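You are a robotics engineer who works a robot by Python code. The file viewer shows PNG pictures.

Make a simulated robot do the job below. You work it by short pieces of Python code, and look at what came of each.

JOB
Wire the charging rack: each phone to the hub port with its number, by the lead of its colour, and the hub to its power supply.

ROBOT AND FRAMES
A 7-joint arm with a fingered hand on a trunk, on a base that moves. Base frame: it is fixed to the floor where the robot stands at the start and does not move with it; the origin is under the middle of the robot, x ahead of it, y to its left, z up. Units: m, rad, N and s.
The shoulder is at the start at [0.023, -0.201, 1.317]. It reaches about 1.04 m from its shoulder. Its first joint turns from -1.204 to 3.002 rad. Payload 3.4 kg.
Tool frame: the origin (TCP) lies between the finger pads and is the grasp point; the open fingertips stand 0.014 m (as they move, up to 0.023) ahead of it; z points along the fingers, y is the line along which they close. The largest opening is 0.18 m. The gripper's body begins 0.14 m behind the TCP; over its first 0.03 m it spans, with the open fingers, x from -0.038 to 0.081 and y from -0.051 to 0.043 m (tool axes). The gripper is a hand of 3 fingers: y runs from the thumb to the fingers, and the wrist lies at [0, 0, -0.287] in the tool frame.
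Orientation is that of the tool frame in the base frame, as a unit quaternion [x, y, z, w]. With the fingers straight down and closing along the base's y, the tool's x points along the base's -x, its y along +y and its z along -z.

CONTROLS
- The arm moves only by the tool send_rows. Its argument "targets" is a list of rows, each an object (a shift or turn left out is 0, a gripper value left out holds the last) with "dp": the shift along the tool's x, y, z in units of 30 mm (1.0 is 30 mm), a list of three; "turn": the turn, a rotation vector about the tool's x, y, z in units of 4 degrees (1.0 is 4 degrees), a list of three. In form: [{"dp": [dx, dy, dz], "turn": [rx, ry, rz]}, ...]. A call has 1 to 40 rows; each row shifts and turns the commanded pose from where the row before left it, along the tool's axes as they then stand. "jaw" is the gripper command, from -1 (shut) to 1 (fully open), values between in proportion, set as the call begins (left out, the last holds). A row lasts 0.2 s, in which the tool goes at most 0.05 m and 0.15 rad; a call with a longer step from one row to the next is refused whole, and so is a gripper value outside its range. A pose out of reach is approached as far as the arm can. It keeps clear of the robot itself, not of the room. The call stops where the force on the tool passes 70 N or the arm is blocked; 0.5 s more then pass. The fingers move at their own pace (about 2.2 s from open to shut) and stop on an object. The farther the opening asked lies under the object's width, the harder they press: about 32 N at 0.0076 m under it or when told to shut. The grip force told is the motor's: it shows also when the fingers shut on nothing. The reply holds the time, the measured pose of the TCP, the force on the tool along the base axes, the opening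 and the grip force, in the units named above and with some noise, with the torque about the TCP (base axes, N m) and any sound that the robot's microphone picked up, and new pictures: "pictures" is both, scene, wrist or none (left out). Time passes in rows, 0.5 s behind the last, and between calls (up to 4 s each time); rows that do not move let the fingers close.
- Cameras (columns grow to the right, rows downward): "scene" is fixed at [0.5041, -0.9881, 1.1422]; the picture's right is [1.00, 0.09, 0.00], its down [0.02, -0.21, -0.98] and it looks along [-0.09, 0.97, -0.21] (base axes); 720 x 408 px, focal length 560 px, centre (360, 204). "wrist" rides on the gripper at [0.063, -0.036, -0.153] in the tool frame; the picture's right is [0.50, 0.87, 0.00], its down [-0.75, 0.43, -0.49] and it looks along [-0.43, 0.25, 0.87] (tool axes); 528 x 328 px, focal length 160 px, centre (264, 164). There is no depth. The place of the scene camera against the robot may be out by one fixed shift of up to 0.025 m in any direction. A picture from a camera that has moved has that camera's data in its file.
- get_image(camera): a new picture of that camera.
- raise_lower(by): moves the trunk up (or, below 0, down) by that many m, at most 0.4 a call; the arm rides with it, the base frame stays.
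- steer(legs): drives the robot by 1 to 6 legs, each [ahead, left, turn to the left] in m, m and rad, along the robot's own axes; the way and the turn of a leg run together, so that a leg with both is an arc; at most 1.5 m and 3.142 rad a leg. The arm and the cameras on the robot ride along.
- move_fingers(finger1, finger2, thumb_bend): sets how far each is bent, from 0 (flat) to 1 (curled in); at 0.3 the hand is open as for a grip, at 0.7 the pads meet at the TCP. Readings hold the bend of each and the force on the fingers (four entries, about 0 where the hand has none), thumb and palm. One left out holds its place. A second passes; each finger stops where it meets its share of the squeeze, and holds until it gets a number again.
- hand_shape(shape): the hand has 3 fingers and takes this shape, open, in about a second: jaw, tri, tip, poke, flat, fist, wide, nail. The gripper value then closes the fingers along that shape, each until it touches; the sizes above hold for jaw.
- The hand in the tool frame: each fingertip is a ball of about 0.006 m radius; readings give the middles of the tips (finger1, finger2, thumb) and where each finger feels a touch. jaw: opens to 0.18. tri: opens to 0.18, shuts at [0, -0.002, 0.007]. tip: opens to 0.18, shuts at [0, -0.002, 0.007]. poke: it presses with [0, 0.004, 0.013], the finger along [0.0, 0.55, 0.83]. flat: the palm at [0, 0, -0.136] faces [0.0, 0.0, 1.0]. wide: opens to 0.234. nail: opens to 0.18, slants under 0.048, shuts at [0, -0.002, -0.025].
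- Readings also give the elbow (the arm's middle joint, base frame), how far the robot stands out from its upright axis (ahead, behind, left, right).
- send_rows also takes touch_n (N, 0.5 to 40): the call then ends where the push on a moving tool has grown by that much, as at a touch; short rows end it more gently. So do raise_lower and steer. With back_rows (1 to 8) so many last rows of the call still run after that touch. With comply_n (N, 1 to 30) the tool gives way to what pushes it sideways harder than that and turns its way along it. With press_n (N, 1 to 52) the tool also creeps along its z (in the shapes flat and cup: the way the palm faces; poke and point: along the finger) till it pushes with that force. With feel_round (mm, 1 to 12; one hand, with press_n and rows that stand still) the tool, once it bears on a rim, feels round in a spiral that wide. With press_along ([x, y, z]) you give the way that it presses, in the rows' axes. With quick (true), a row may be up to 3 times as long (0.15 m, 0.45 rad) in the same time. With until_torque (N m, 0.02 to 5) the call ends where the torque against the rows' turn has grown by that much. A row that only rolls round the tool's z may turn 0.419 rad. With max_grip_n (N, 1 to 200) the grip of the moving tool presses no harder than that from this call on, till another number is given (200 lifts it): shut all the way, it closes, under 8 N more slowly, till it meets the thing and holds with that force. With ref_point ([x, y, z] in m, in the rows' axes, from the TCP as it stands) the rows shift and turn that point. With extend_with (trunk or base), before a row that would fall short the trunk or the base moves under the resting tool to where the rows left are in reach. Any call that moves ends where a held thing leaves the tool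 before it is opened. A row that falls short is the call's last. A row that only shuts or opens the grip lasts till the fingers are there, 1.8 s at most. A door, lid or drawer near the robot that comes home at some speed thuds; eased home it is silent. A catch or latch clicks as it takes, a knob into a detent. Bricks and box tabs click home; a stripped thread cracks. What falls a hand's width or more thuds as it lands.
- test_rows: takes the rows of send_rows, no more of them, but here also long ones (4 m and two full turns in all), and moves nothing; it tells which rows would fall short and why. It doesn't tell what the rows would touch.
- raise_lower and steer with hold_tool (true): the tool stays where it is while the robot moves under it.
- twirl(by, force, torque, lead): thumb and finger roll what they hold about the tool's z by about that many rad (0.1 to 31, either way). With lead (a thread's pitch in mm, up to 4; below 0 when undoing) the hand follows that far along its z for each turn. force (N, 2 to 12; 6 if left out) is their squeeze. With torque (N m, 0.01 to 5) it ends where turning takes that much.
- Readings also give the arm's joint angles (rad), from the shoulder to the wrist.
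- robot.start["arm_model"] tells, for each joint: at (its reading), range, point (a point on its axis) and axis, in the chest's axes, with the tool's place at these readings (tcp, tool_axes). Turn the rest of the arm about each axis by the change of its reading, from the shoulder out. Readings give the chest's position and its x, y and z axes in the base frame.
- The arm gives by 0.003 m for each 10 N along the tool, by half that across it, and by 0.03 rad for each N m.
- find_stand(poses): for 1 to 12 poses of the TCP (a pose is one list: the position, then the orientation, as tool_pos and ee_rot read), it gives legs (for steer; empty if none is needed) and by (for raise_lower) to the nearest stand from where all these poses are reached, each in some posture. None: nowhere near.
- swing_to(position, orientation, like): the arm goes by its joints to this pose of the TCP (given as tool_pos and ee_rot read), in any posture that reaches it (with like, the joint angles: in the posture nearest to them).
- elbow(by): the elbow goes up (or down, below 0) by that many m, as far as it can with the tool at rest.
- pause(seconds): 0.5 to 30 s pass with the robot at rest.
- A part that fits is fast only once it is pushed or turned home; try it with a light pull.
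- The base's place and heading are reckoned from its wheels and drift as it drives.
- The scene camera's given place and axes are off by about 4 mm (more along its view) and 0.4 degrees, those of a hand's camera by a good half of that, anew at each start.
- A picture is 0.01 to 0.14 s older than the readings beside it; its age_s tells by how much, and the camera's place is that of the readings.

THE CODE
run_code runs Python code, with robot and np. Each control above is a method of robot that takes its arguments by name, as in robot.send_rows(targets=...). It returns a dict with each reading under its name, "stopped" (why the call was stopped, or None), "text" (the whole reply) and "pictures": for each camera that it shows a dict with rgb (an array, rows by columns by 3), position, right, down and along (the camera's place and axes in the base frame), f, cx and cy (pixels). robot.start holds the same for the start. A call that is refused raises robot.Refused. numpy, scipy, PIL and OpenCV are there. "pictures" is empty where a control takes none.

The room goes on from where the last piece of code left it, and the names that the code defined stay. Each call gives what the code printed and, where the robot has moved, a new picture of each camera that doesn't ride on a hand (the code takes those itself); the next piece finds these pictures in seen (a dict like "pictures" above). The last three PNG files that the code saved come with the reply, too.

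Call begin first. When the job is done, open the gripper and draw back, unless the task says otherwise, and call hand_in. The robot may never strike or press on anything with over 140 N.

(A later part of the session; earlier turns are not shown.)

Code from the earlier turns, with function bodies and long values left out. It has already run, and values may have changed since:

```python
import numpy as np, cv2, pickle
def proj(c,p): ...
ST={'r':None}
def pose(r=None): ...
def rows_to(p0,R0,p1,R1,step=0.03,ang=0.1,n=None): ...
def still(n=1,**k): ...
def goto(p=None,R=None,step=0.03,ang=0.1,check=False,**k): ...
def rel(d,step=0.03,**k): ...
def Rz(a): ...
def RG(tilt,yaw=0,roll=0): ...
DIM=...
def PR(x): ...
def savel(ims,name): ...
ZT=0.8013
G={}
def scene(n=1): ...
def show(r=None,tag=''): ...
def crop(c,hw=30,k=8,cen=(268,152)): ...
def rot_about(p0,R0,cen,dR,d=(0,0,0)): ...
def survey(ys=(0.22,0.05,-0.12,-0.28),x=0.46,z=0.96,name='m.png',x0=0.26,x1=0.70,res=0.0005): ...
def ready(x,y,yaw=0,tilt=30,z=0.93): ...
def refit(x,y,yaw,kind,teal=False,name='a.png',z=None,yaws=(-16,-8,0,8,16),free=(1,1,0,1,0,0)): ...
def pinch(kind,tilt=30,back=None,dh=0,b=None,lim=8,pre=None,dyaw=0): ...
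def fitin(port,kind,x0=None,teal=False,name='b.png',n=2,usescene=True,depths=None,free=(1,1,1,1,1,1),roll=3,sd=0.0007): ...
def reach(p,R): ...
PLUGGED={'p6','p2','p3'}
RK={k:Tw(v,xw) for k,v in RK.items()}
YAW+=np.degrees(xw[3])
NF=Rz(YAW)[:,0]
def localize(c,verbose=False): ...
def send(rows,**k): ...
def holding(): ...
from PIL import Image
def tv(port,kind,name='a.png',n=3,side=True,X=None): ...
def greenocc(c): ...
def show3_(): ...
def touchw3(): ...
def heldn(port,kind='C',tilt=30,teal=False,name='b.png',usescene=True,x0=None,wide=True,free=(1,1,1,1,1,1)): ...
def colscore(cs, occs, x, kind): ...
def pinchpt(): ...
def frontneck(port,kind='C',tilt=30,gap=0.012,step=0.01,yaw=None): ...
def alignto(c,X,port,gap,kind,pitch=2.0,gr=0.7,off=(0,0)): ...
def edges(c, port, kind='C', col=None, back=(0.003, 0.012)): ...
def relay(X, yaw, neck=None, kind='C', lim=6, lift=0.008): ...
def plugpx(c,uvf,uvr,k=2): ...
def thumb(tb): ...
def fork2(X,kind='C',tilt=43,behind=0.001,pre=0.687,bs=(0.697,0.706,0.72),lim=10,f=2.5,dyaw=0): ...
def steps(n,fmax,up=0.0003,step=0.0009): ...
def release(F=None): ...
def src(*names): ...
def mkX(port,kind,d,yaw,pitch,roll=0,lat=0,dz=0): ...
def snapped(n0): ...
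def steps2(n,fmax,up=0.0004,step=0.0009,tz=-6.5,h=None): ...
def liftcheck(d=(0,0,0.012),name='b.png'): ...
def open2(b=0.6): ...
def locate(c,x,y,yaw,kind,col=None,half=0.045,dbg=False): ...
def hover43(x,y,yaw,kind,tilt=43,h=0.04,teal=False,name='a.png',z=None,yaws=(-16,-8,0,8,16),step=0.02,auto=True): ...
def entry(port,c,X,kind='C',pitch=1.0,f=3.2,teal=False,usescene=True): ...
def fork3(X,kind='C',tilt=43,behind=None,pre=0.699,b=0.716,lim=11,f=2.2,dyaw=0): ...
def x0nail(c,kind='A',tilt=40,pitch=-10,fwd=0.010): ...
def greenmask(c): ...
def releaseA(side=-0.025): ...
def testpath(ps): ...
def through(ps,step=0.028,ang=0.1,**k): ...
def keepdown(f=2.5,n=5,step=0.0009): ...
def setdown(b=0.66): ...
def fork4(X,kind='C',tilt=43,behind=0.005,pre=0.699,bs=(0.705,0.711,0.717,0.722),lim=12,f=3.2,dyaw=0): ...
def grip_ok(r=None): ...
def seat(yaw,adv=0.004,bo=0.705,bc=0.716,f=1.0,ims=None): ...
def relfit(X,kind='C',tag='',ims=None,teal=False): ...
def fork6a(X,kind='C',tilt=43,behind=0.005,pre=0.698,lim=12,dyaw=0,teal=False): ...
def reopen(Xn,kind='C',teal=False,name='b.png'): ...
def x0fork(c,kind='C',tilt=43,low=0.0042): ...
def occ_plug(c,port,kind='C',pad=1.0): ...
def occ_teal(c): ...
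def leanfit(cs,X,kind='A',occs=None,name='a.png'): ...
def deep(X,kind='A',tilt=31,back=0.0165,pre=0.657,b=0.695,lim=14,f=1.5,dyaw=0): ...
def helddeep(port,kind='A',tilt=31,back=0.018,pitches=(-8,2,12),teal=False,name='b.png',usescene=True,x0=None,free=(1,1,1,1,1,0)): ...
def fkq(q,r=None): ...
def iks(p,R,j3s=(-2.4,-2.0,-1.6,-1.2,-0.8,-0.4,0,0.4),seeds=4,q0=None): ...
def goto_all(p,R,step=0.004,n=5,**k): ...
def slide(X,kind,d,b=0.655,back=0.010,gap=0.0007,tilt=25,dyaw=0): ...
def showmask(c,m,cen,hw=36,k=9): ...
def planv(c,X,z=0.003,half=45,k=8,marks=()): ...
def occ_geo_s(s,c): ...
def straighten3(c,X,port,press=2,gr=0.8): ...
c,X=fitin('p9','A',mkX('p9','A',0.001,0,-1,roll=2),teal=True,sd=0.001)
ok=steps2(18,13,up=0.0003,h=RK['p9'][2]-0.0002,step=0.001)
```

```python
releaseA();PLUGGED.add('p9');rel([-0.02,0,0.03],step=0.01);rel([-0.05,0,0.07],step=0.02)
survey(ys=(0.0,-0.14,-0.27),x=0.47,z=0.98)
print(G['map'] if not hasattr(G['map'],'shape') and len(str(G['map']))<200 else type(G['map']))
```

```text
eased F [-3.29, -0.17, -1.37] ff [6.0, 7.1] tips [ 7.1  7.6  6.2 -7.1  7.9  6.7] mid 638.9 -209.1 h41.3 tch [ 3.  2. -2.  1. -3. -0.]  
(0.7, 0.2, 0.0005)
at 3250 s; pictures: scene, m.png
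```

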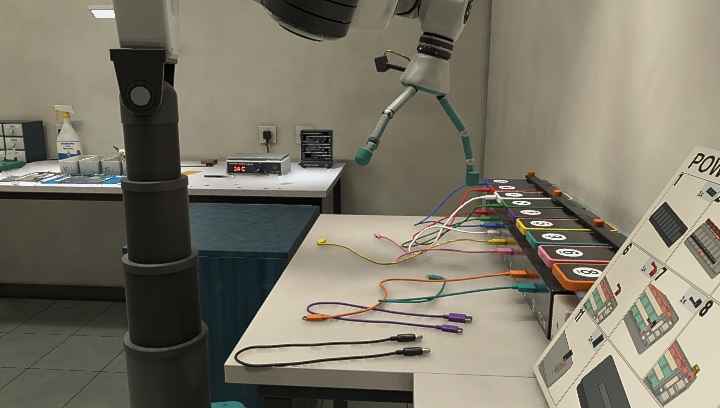

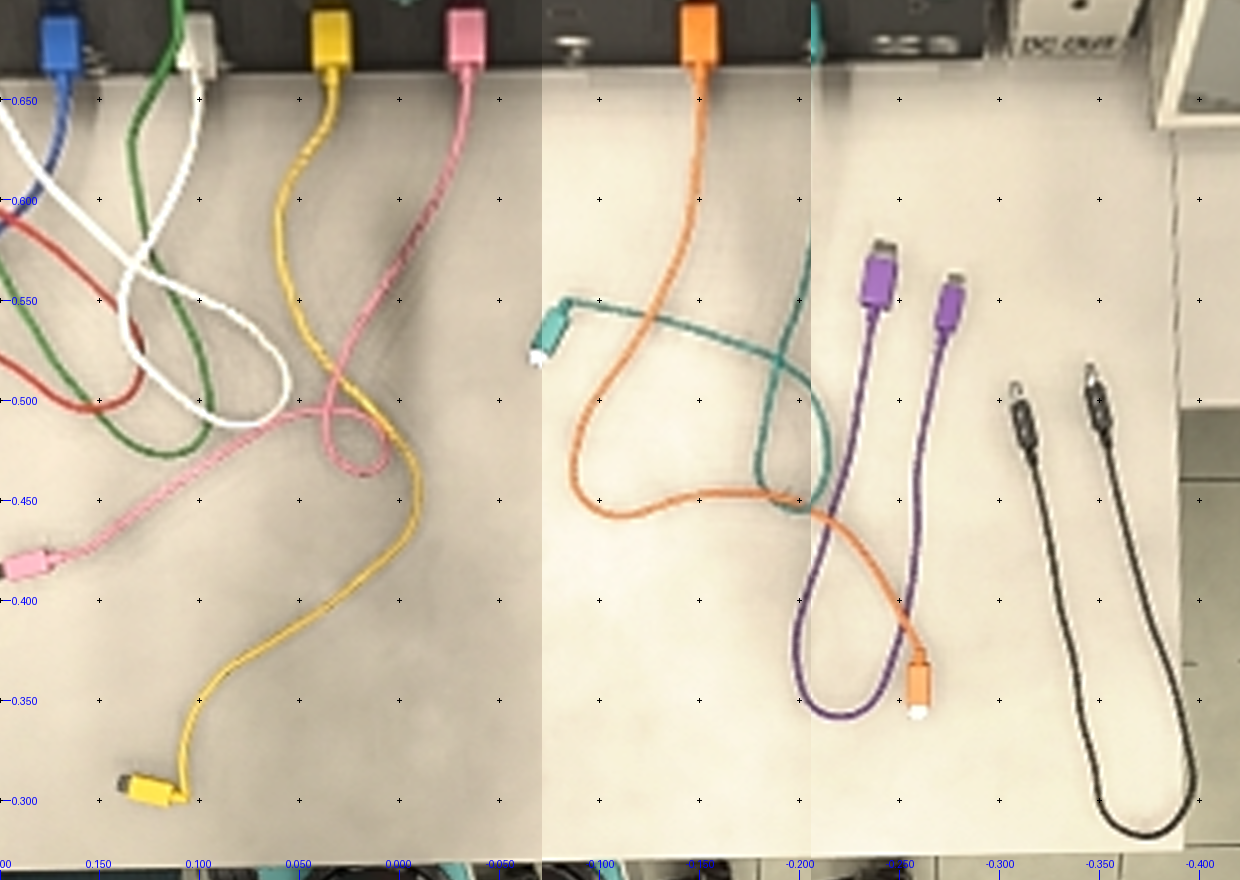

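```python
ready(0.50,-0.06,yaw=-30,tilt=25,z=0.90);G['col']='teal'
R=RG(25,-30);T=np.array([0.535,-0.075,ZT+0.04])+Rz(-30)@np.array([-0.026,-0.009,0])
goto(T-R@np.array([0,0.0025,0.0065]),R,step=0.015,ang=0.07);still(2)
x,y,yw=locate(look(1),0.535,-0.075,150,'C',half=0.03)
X=refit(x,y,yw,'C',teal=True)
savel([planv(G['c'],X)],'b.png')
```

```text
blob [ 0.5333 -0.0741] 152.3 area 1.16
plug [  0.5236  -0.0685   0.8042 152.2911   0.       0.    ] rms 0.41 mid [ 0.5326 -0.0732  0.8042] joints [0.983, 0.794, -1.845, 2.051, 0.494, -1.487, -0.833]
at 3261 s; pictures: scene, a.png, b.png
```

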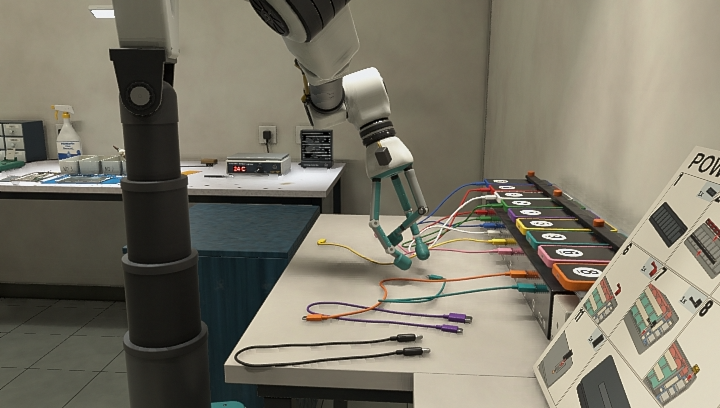

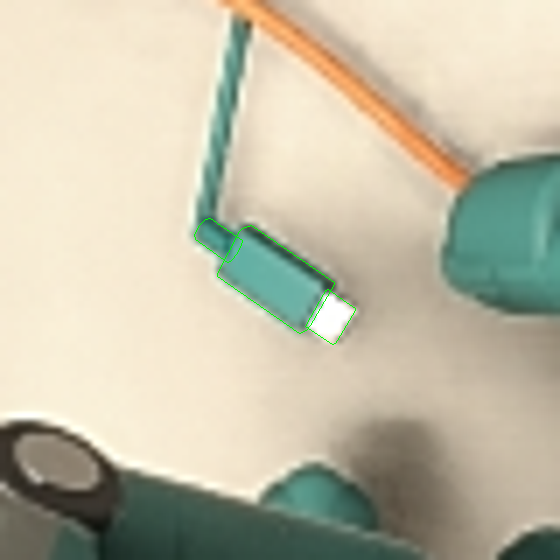

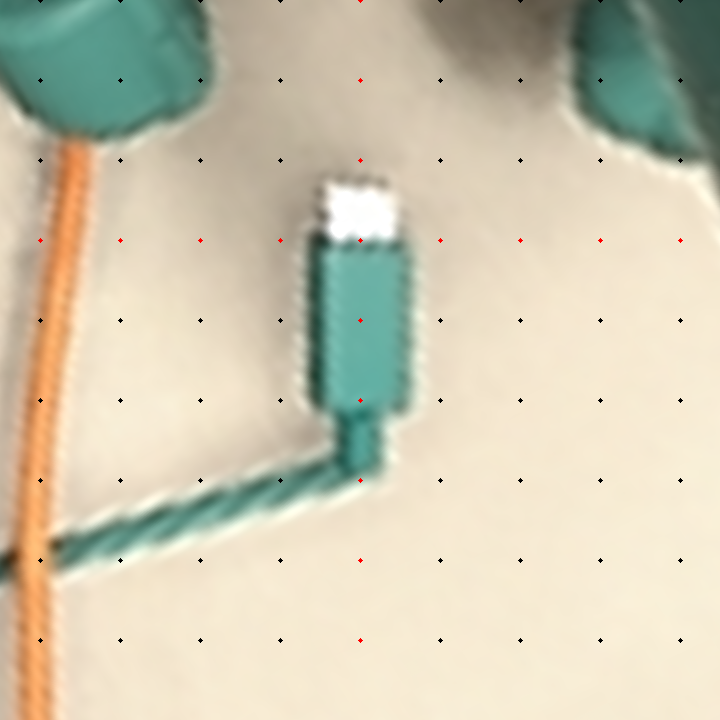

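```python
def relay2(X,yaw,neck=None,kind='C',lim=8,lift=0.008,dyaw=0,back=0.011,tilt=30,dh=-0.0008,via=None):
    G['X']=X;G['c']=look(1) if G.get('stale') else G['c']
    pinch(kind,lim=lim,back=back,dyaw=dyaw,tilt=tilt,dh=dh);holding();rel([0,0,lift],step=0.004);show(wait(),'lift');holding()
    N=X[:3]-PR(X)[:,0]*(DIM[kind]['L']+0.008);p,R=pose();n=int(abs(yaw-X[3])//30)+1;ps=[]
    for i in range(1,n+1):
        p1,R1=rot_about(p,R,N,Rz((yaw-X[3])*i/n))
        if neck is not None: p1=p1+np.r_[np.array(neck)-N[:2],0]*i/n
        ps.append((p1,R1))
    t=testpath(ps)
    if 'every row' not in t[1]: print(t);return None
    through(ps,step=0.006,ang=0.07);show(wait(),'turned');setdown(b=0.655)
    N2=N[:2] if neck is None else np.array(neck);return N2+0.018*np.array([np.cos(np.radians(yaw)),np.sin(np.radians(yaw))])
Xk=X.copy();thumb(0.0);G['c']=look(1)
m_=relay2(Xk,55,neck=(0.543,-0.070),dyaw=-180,back=0.009);print(m_)
rel([0,0,0.02],step=0.008);still(1);c=look(2);Image.fromarray(c['rgb'].astype('uint8')).resize((1056,656)).save('b.png')
```

```text
err [ 0.8 -0.2  0.1]
pre F [-0.02, 0.12, -0.13] ff [0.0, 0.1] tips [ 12.9   8.3   7.1 -14.2   8.5   6.6] mid 529.2 -70.4 h8.0 tch [nan nan nan nan nan nan]  
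closed F [0.9, -0.22, 1.18] ff [5.3, 5.4] tips [ 7.7  4.3  8.  -8.8  4.4  8.3] mid 533.0 -72.5 h9.4 tch [ 2.  1. -7. -1. -4. -7.]  
lift F [0.05, 0.1, -0.27] ff [5.1, 5.2] tips [ 8.1  5.3  8.2 -8.   4.7  7.9] mid 531.1 -73.6 h18.6 tch [ 2.  1. -7. -0. -2. -8.]  
rows 28
turned F [0.32, -0.18, 0.02] ff [5.0, 5.1] tips [ 7.6  6.5  8.1 -8.   4.7  7.9] mid 554.6 -51.1 h16.6 tch [ 1. -2. -7. -2.  1. -8.]  
[ 0.5533 -0.0553]
at 3288 s; pictures: scene, b.png
```

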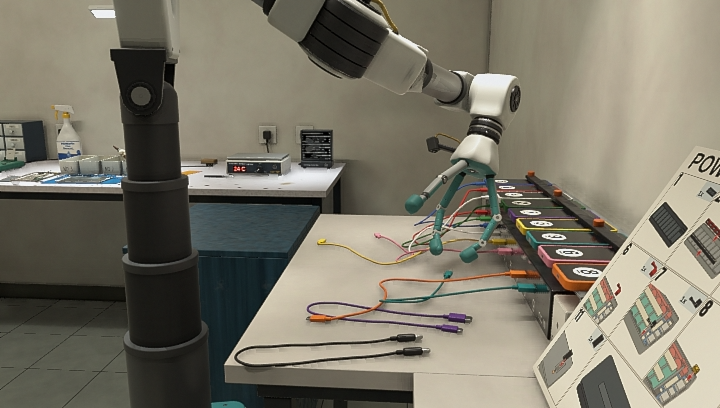

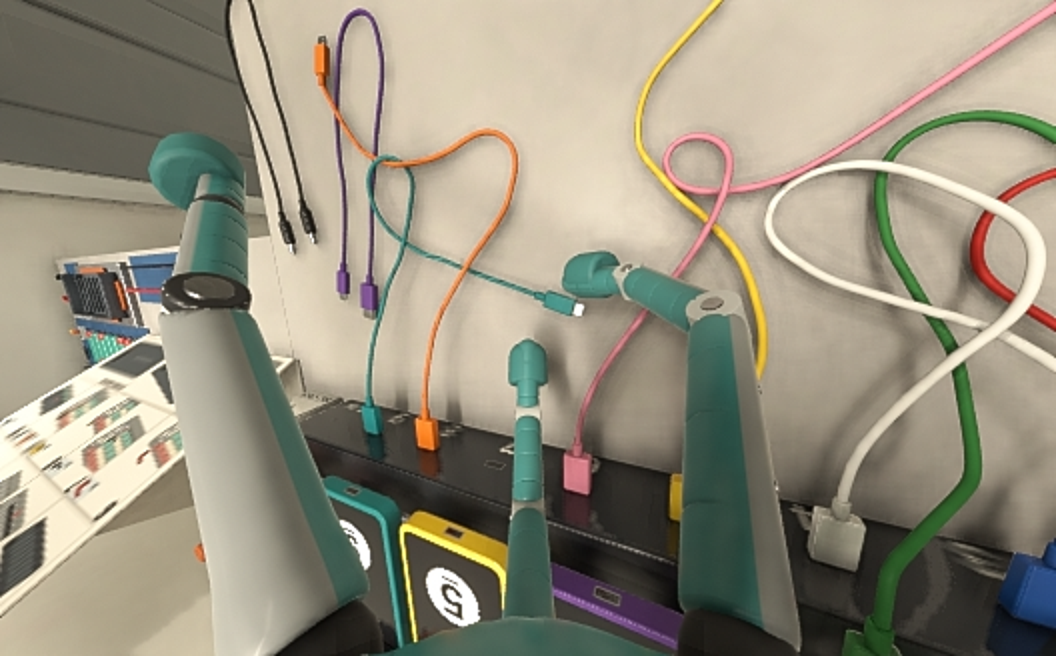

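```python
x,y,yw=locate(c,0.553,-0.055,62,'C',half=0.03)
rel([-0.02,-0.01,0.04],step=0.015)
P=[([0.51,-0.07,0.92],RG(30,-60)),([0.52,-0.09,0.91],RG(35,10)),([0.53,-0.09,0.87],RG(43,45))]
print(testpath(P));through(P,step=0.02,ang=0.12);print(ST['r']['joint angles'],ST['r']['elbow'])
for a in (55,60,66): print(a,reach([0.54,-0.075,ZT+0.012],RG(43,a))[:140])
```

```text
blob [ 0.5563 -0.0528] 72.8 area 1.12
(13, 'every row is in reach\nfingertips at the last pose, as now bent (base frame): [[0.544, -0.11, 0.855], [0.509, -0.076, 0.854], [0.595, -0.025, 0.975]]')
rows 27
[1.049, 1.239, -2.08, 1.908, -0.508, -0.335, -1.386] [0.2737, -0.4749, 1.3101]
55 every row is in reach
60 every row is in reach
66 every row is in reach
at 3295 s; pictures: scene
```

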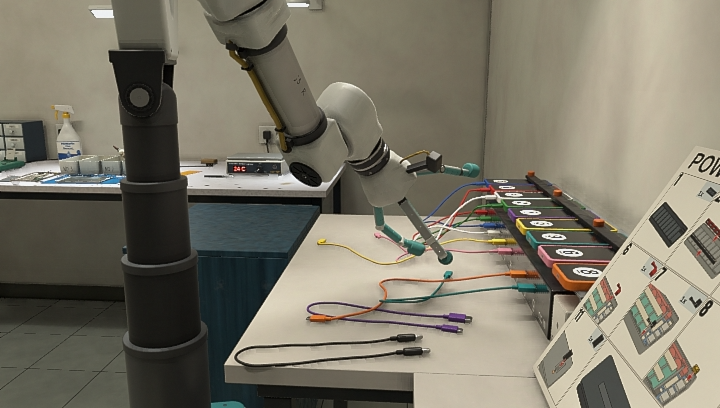

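```python
print(reach([0.548,-0.078,ZT+0.012],RG(43,73))[:140])
X=hover43(x,y,yw,'C',h=0.04,teal=True)
Xn,ims=fork6a(X,behind=0.005,pre=0.694,teal=True)
keepdown(3.2,n=3);Xn,m=relfit(Xn,'C','down',ims,teal=True)
savel(ims,'b.png');print(ST['r']['joint angles'])
```

```text
every row is in reach
blob [ 0.5556 -0.0548] 74.9 area 1.23
plug [ 0.5582 -0.0447  0.8042 74.4156  0.      0.    ] rms 0.43 mid [ 0.5555 -0.0544  0.8042] joints [0.771, 1.157, -1.6, 1.51, -0.686, 0.361, -1.611]
above: mid in plug [-25.2   0.1  15.8] dyaw 1 moved 0.4 | sep 14.9 off 0.8 h 15.1 Fz 0.2 ff [0.0, 0.0]
touch: mid in plug [-24.8   0.2   5.8] dyaw 1 moved -0.4 | sep 16.1 off -0.0 h 7.4 Fz 0.5 ff [0.2, 0.2]
down: mid in plug [-25.5   0.    6.1] dyaw 0 moved 0.9 | sep 15.0 off -0.7 h 7.3 Fz 3.5 ff [1.8, 2.8]
[0.702, 1.087, -1.559, 1.433, -0.656, 0.368, -1.695]
at 3309 s; pictures: scene, a.png, b.png
```

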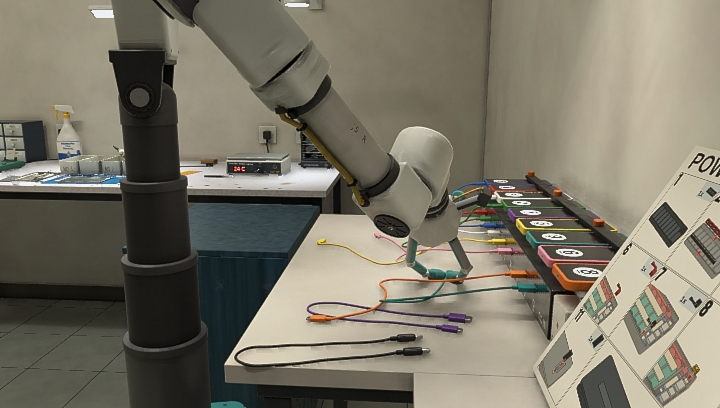

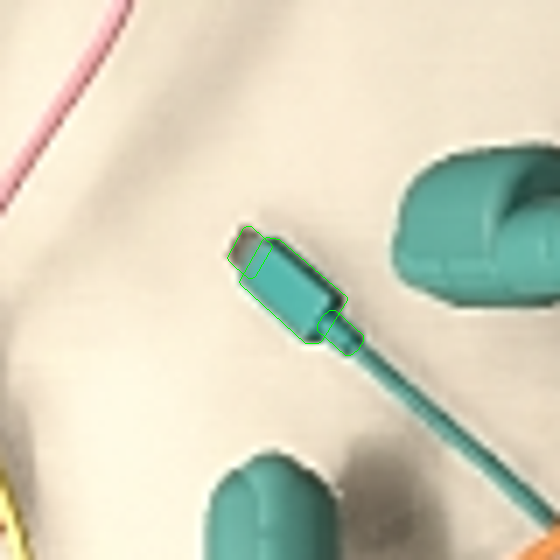

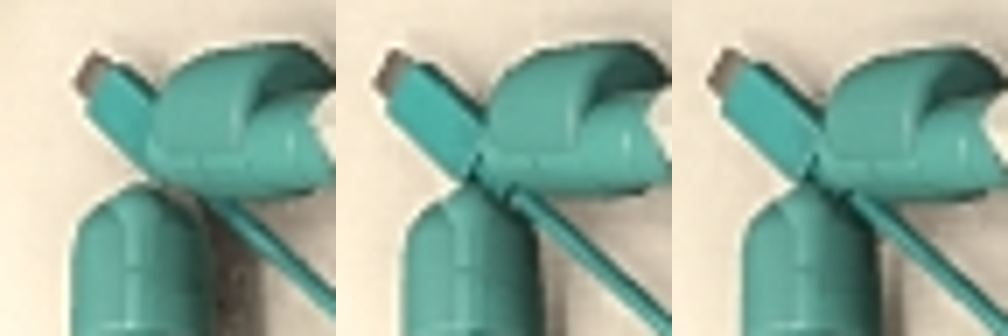

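```python
open2(0.718);show(wait(),'closed');print('ok',grip_ok())
ims=[];Xn2,m=relfit(Xn,'C','closed',ims,teal=True)
if grip_ok(): liftcheck()
else: savel(ims,'b.png')
```

```text
closed F [-0.18, 0.11, 0.77] ff [5.2, 5.6] tips [ 5.7  0.7  6.4 -4.6  0.8  6.2] mid 551.9 -67.7 h9.1 tch [-1.  4. -4.  2.  3. -4.]  
ok True
closed: mid in plug [-29.    0.3   5. ] dyaw 1 moved 3.7 | sep 10.3 off 0.6 h 9.1 Fz 0.8 ff [5.2, 5.6]
lift F [0.26, -0.42, -0.06] ff [5.6, 5.7] tips [ 5.7  0.7  6.4 -4.6  0.8  6.2] mid 551.5 -69.2 h19.7 tch [-1.  4. -5.  2.  4. -5.]
at 3312 s; pictures: scene, b.png
```

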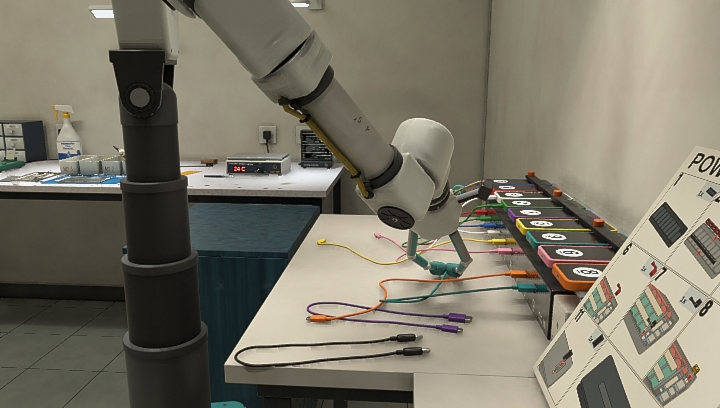

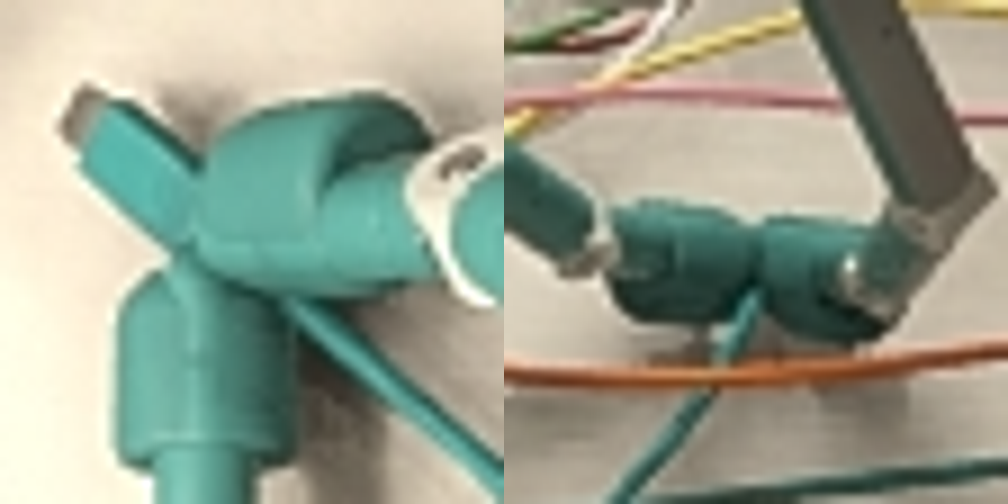

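```python
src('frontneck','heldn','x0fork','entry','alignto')
P=[([0.55,-0.078,0.85],RG(43,55)),([0.57,-0.11,0.885],RG(43,22)),([0.595,-0.15,0.905],RG(43,YAW))]
t=testpath(P);print(t)
if 'every row' in t[1]:
    through(P,step=0.015,ang=0.09);show(wait(),'carry');print(ST['r']['joint angles'])
    s1=scene(2);savel([crop(s1,100,5,cen=(430,270))],'a.png')
```

```text
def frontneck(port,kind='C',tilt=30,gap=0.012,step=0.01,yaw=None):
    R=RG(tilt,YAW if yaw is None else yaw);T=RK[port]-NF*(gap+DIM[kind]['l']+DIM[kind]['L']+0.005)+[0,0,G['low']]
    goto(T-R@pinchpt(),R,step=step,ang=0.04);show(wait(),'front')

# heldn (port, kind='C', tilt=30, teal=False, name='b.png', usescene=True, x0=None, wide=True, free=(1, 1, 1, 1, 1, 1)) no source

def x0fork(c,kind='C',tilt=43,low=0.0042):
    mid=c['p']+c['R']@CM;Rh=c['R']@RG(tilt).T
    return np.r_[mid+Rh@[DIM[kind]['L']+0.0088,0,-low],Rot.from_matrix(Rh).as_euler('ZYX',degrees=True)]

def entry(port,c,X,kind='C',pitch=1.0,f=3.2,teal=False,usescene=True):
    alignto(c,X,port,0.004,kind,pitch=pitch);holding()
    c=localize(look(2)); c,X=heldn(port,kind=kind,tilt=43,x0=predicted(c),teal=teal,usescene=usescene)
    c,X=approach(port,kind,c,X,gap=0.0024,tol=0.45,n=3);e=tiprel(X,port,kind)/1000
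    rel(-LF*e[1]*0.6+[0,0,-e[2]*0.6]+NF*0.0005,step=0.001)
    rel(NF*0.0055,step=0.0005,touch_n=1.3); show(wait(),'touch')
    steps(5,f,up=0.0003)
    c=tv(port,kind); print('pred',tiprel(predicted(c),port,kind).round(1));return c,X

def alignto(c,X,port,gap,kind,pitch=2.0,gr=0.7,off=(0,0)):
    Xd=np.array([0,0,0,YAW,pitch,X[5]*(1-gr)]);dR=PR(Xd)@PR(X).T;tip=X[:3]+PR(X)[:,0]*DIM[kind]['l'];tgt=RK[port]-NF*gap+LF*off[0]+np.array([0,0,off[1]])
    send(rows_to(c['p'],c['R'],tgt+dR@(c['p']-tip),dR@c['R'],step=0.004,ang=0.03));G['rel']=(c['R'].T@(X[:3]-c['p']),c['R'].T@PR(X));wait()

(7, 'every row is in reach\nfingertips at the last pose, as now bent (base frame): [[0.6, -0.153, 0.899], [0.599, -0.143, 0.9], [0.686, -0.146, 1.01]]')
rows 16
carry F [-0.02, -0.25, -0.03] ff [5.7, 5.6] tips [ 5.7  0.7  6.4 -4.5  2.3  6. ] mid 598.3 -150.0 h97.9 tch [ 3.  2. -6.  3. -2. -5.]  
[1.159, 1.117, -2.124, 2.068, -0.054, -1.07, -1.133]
at 3316 s; pictures: scene, a.png
```

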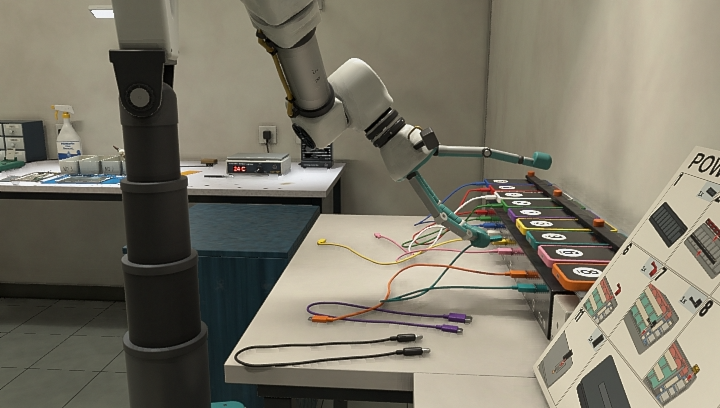

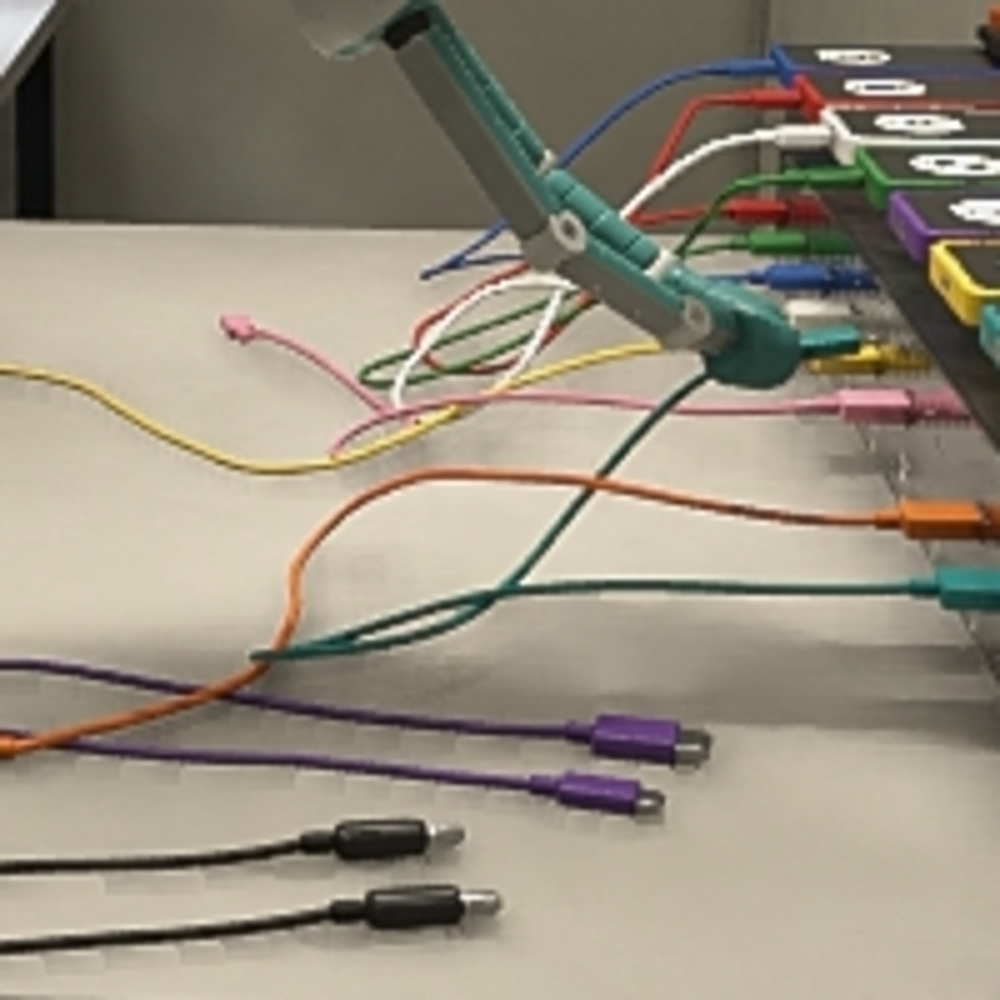

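```python
G['low']=0.002
frontneck('teal',tilt=43,gap=0.016);holding()
c=localize(look(2));x0=x0fork(c);x0[4]=-8;x0[2]+=0.004
c,X=heldn('teal',tilt=43,x0=x0,teal=True)
s=scene(3);uv=proj(s,X[:3][None])[0]
savel([crop(c,28,11),crop(s,22,14,cen=(int(uv[0])-6,int(uv[1])))],'a.png')
```

```text
front F [-0.16, 0.14, -0.1] ff [5.6, 5.7] tips [ 5.7  0.7  6.4 -4.5  2.3  6. ] mid 620.8 -155.1 h100.5 tch [ 3.  3. -7.  4. -2. -4.]  
heldn tip [-12.1   4.2   2.1] [ 3.3 -7.4 -0. ] rms 0.43 pinch [-28.1  -0.2   2.9]
at 3318 s; pictures: scene, b.png, a.png
```

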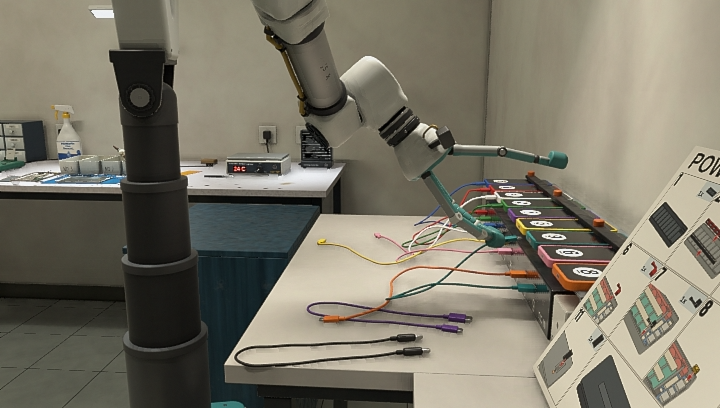

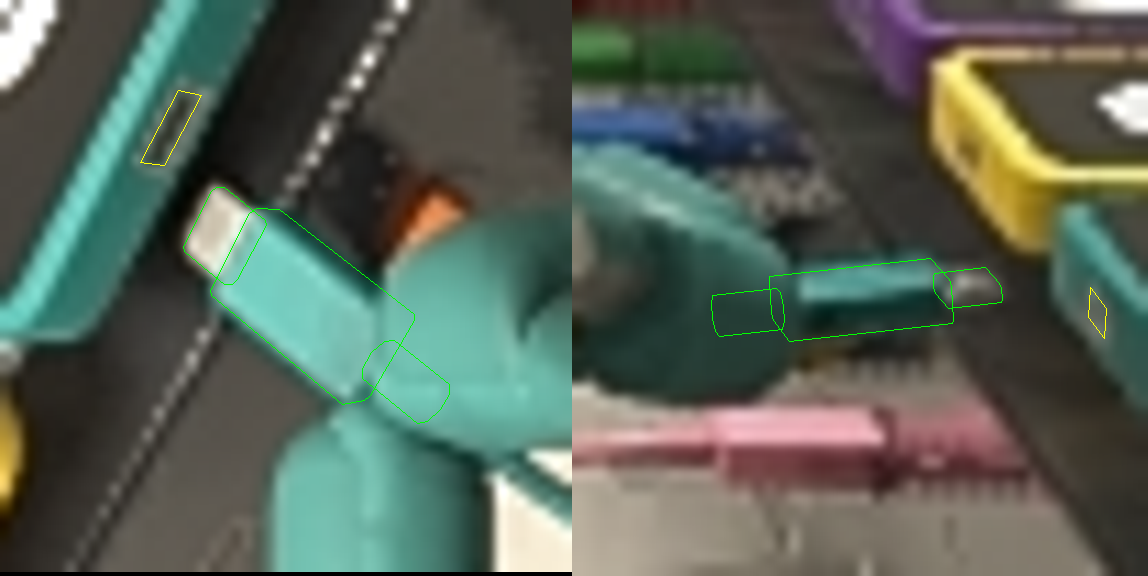

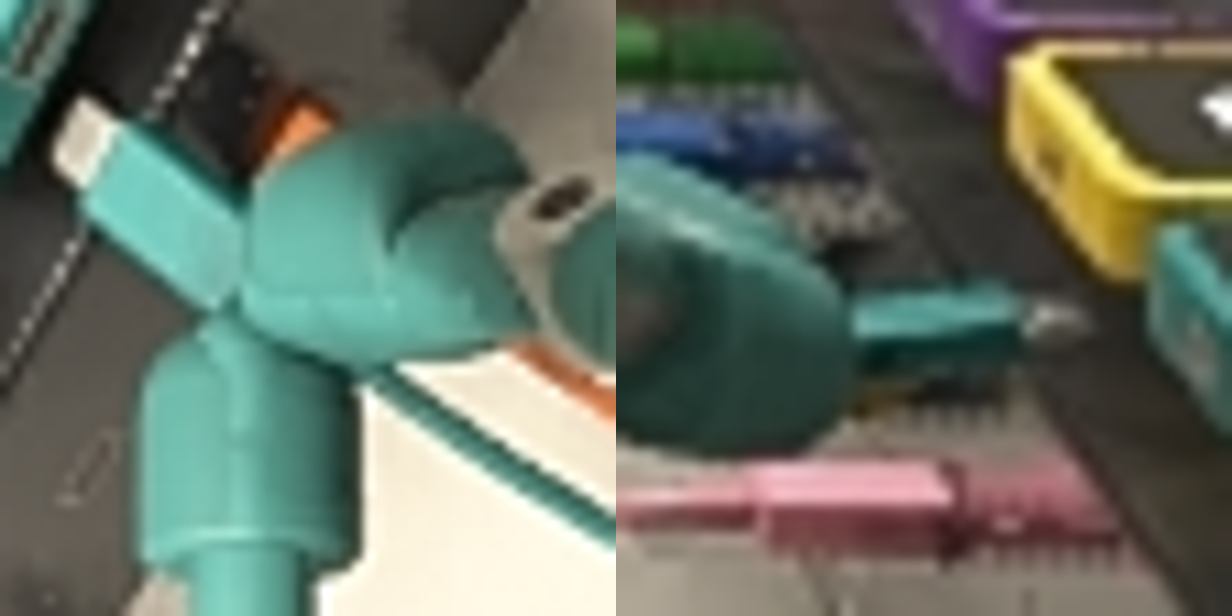

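```python
c,X=entry('teal',c,X,teal=True)
```

```text
heldn tip [-4.9 -0.8  0.3] [-0.1 -0.6  0.7] rms 0.43 pinch [-27.6  -0.6   3.5]
appr [-1.6 -0.5 -0.6]
appr [-2.4  0.5 -0.6]
appr [-2.  -0.3 -0.2]
touch F [-0.3, -0.48, -0.52] ff [5.9, 5.5] tips [ 5.1  2.4  6.8 -5.4  1.7  7.1] mid 633.5 -156.8 h102.5 tch [ 3.  1. -5.  2. -4. -6.]  
p0 F [-1.49, -0.01, -0.59] ff [5.8, 6.0] tips [ 5.1  2.4  6.8 -5.6  3.2  7.3] mid 633.4 -157.2 h102.2 tch [ 2.  3. -6.  3. -2. -5.]  
p1 F [-2.17, 0.29, -0.64] ff [5.9, 6.0] tips [ 5.1  2.4  6.8 -5.6  3.2  7.3] mid 632.4 -158.0 h103.4 tch [ 2.  2. -6.  3. -3. -5.]  
p2 F [-2.73, 0.08, -0.28] ff [6.4, 6.0] tips [ 5.3  2.8  7.3 -5.6  3.2  7.3] mid 633.9 -157.2 h102.9 tch [ 2.  3. -6.  1. -3. -5.]  
p3 F [-3.72, 0.03, 0.17] ff [7.0, 6.0] tips [ 5.3  2.8  7.3 -4.1  4.4  6.8] mid 633.3 -158.0 h101.3 tch [ 3.  2. -5.  3. -1. -5.]  
pred [2.4 0.1 0.5]
at 3330 s; pictures: scene, b.png, a.png
```

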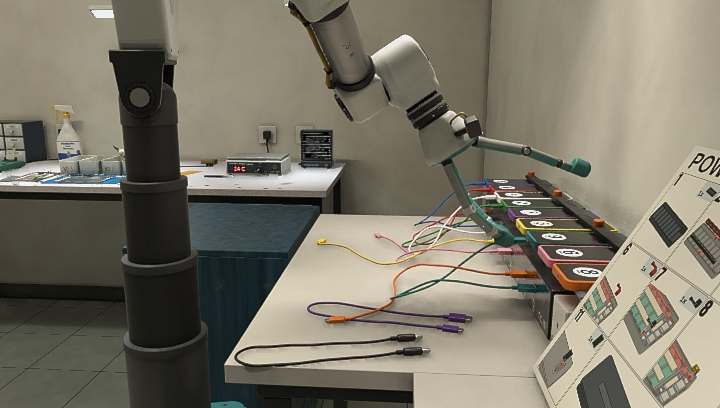

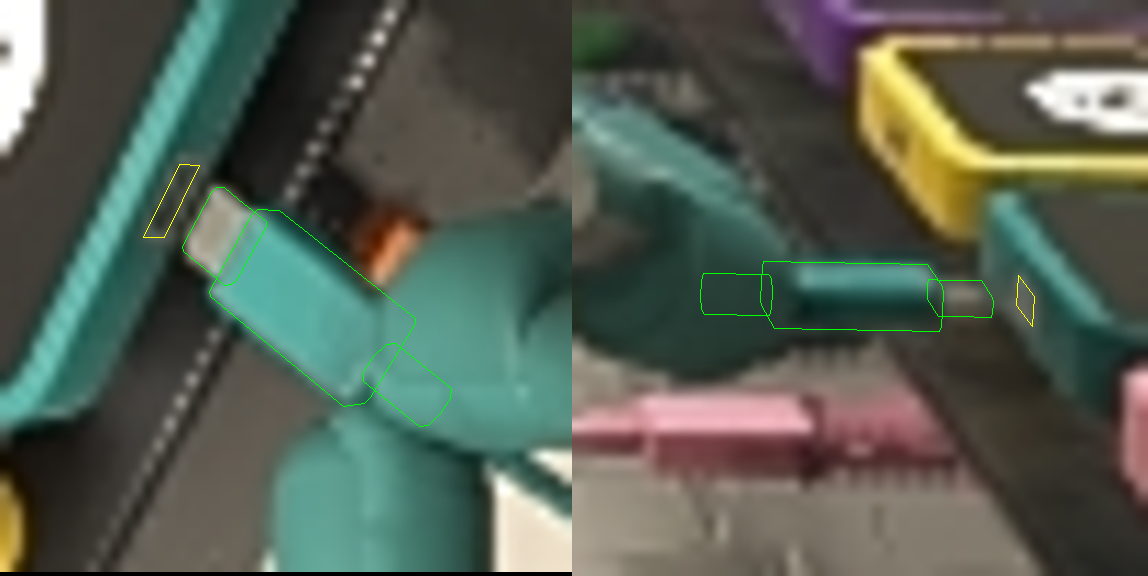

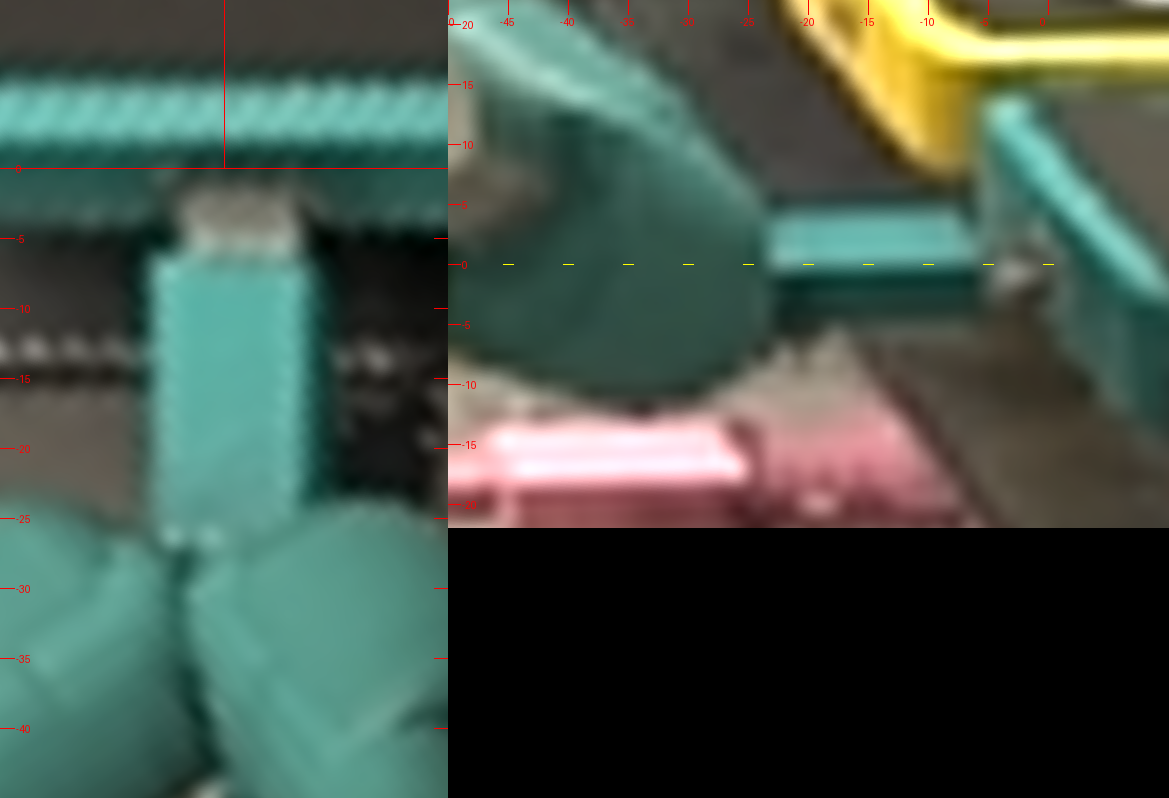

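```python
steps2(6,6,up=0.0003,h=RK['teal'][2]+0.003,tz=-7.5)
c_=tv('teal','C')
```

```text
q0 F [-4.47, -0.48, -0.2] ff [6.7, 5.5] tips [ 6.2  4.1  7.  -4.1  4.4  6.8] mid 633.7 -157.1 h102.2 tch [ 3.  2. -5.  2. -2. -6.]  
q1 F [-4.8, -0.64, 0.24] ff [6.9, 5.4] tips [ 6.2  4.1  7.  -4.1  4.7  7.3] mid 634.7 -158.9 h100.8 tch [ 4.  0. -5.  3. -2. -5.]  
q2 F [-6.2, -0.14, -0.18] ff [6.8, 6.1] tips [ 6.1  4.5  6.8 -4.1  4.7  7.3] mid 634.2 -158.8 h101.0 tch [ 4.  1. -5.  2. -1. -6.]
at 3332 s; pictures: scene, a.png
```

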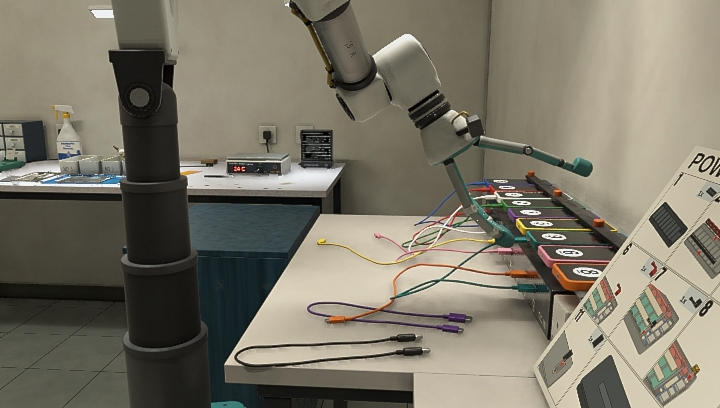

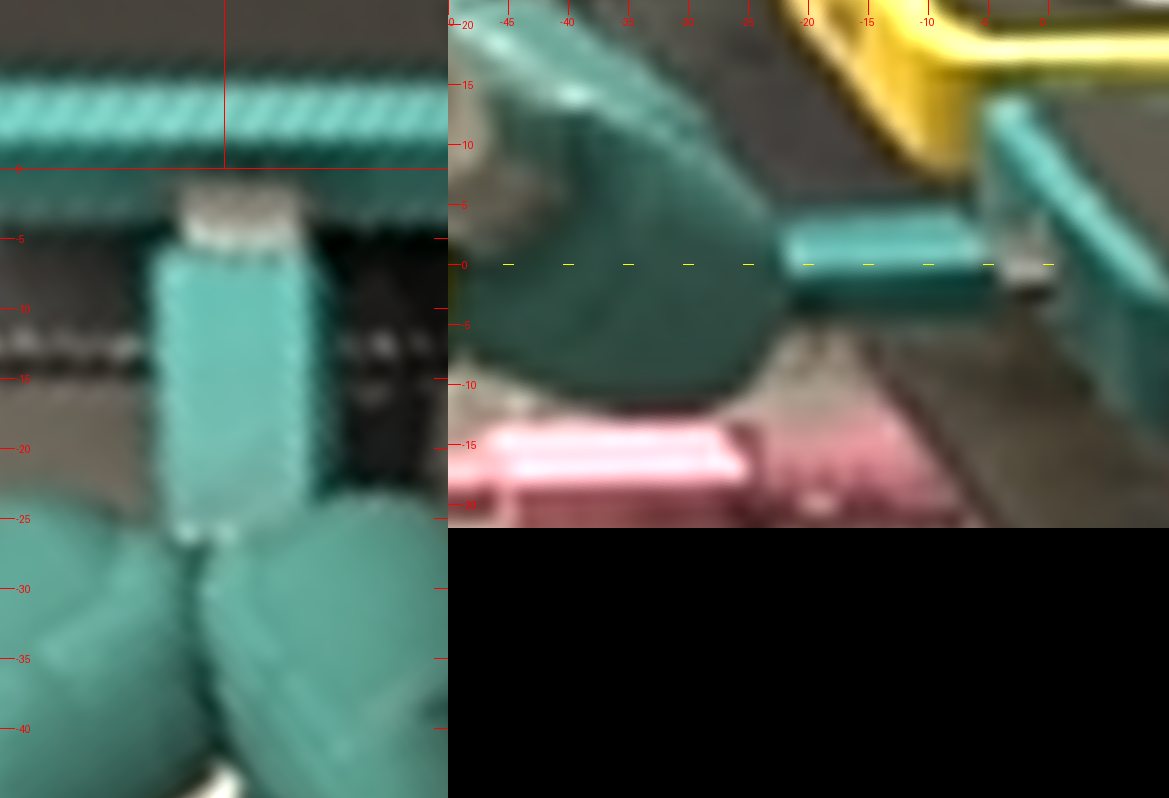

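```python
c,X=fitin('teal','C',mkX('teal','C',0.0008,1,-1),sd=0.001,teal=True,n=3)
u,v=proj(c,RK['teal'][None])[0];s=scene(4);u2,v2=proj(s,RK['teal'][None])[0]
savel([crop(c,14,24,cen=(int(u)+2,int(v)+2)),crop(s,12,28,cen=(int(u2)-4,int(v2)))],'a.png')
```

```text
fit [ 0.6 -3.   2.1] rms 0.43 tip [ 0.9 -0.2  0. ]
at 3332 s; pictures: b.png, a.png
```

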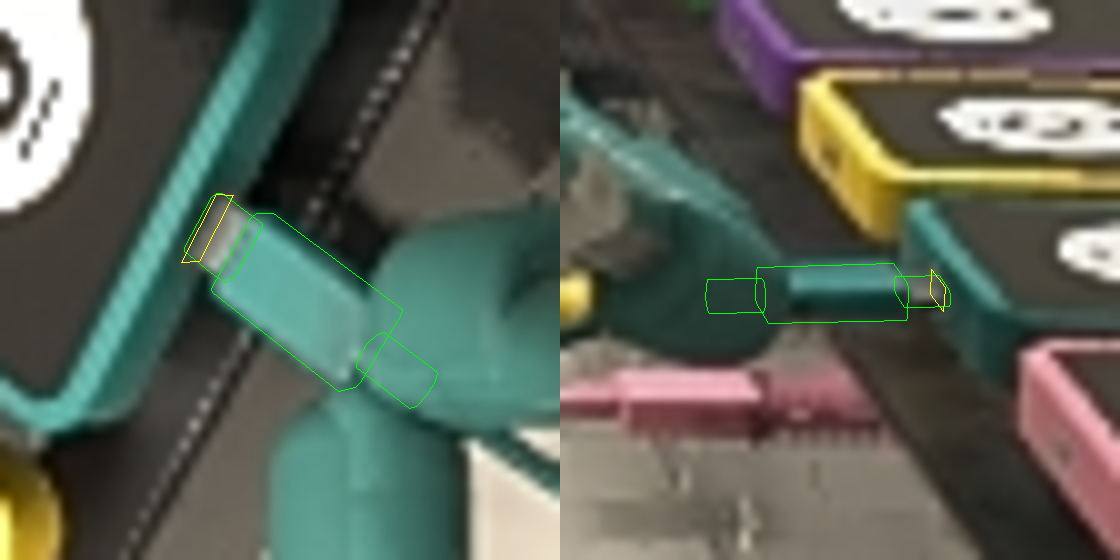

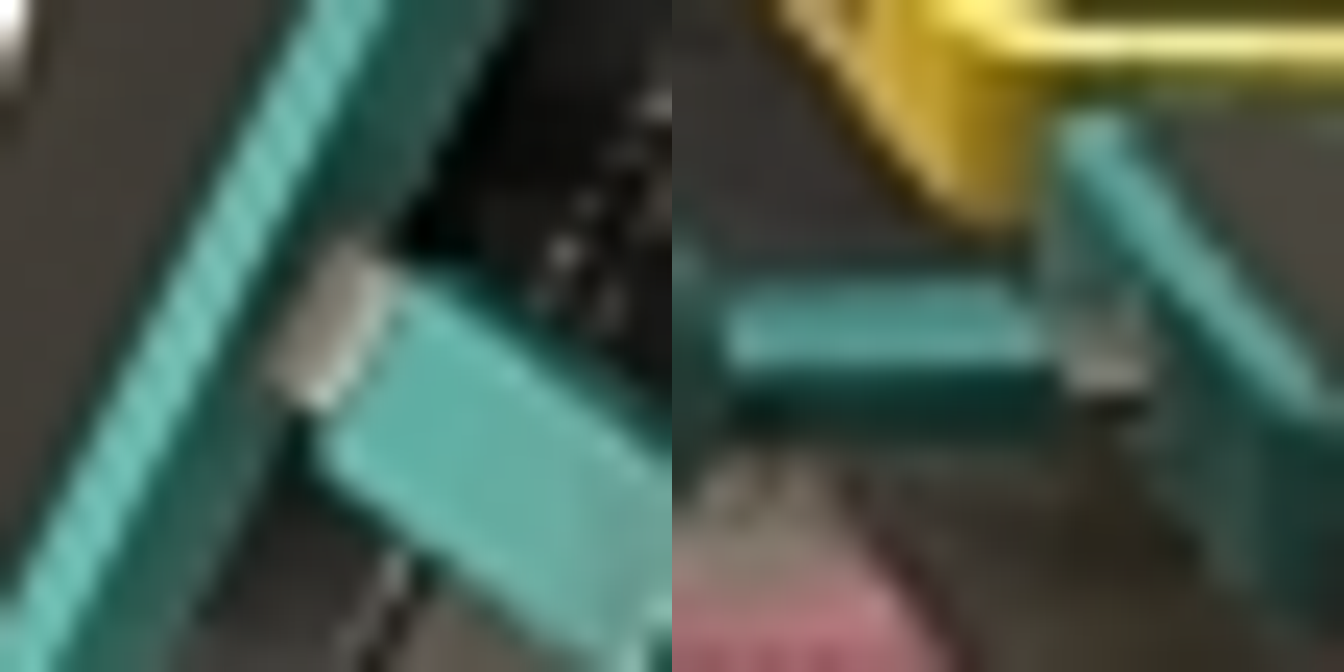

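```python
rel([0,0,0.001],step=0.002)
ok=steps2(6,8.6,up=0.0003,h=RK['teal'][2]+0.004,tz=-7.8)
c_=tv('teal','C')
```

```text
q0 F [-6.52, -0.22, -0.44] ff [6.8, 6.0] tips [ 5.5  4.9  7.9 -3.8  5.7  6.8] mid 635.2 -158.7 h102.9 tch [ 2. -0. -4.  3. -1. -5.]  
q1 F [-7.27, -0.32, -0.62] ff [6.9, 6.6] tips [ 6.3  5.6  8.2 -3.8  5.7  6.8] mid 635.2 -159.2 h102.3 tch [ 2.  1. -4.  3. -2. -6.]  
q2 F [-7.24, -0.84, -0.21] ff [7.6, 6.2] tips [ 6.3  5.6  8.2 -3.8  5.7  6.8] mid 636.2 -158.7 h102.1 tch [ 3.  0. -4.  2. -1. -6.]  
q3 F [-7.99, -0.34, -0.29] ff [7.0, 7.2] tips [ 6.3  5.6  8.2 -3.9  7.   7. ] mid 636.6 -158.4 h101.6 tch [ 2. -0. -5.  4.  0. -4.]  
q4 F [-8.13, 0.41, -0.23] ff [7.4, 6.7] tips [ 5.8  7.3  8.3 -3.9  7.   7. ] mid 637.0 -160.0 h101.2 tch [ 5. -1. -4.  6.  0. -6.]  
q5 F [-8.66, 0.16, -0.21] ff [7.6, 6.7] tips [ 5.8  7.3  8.3 -4.3  8.3  7.1] mid 636.7 -158.0 h102.2 tch [ 4. -0. -4.  5. -1. -5.]
at 3339 s; pictures: scene, a.png
```

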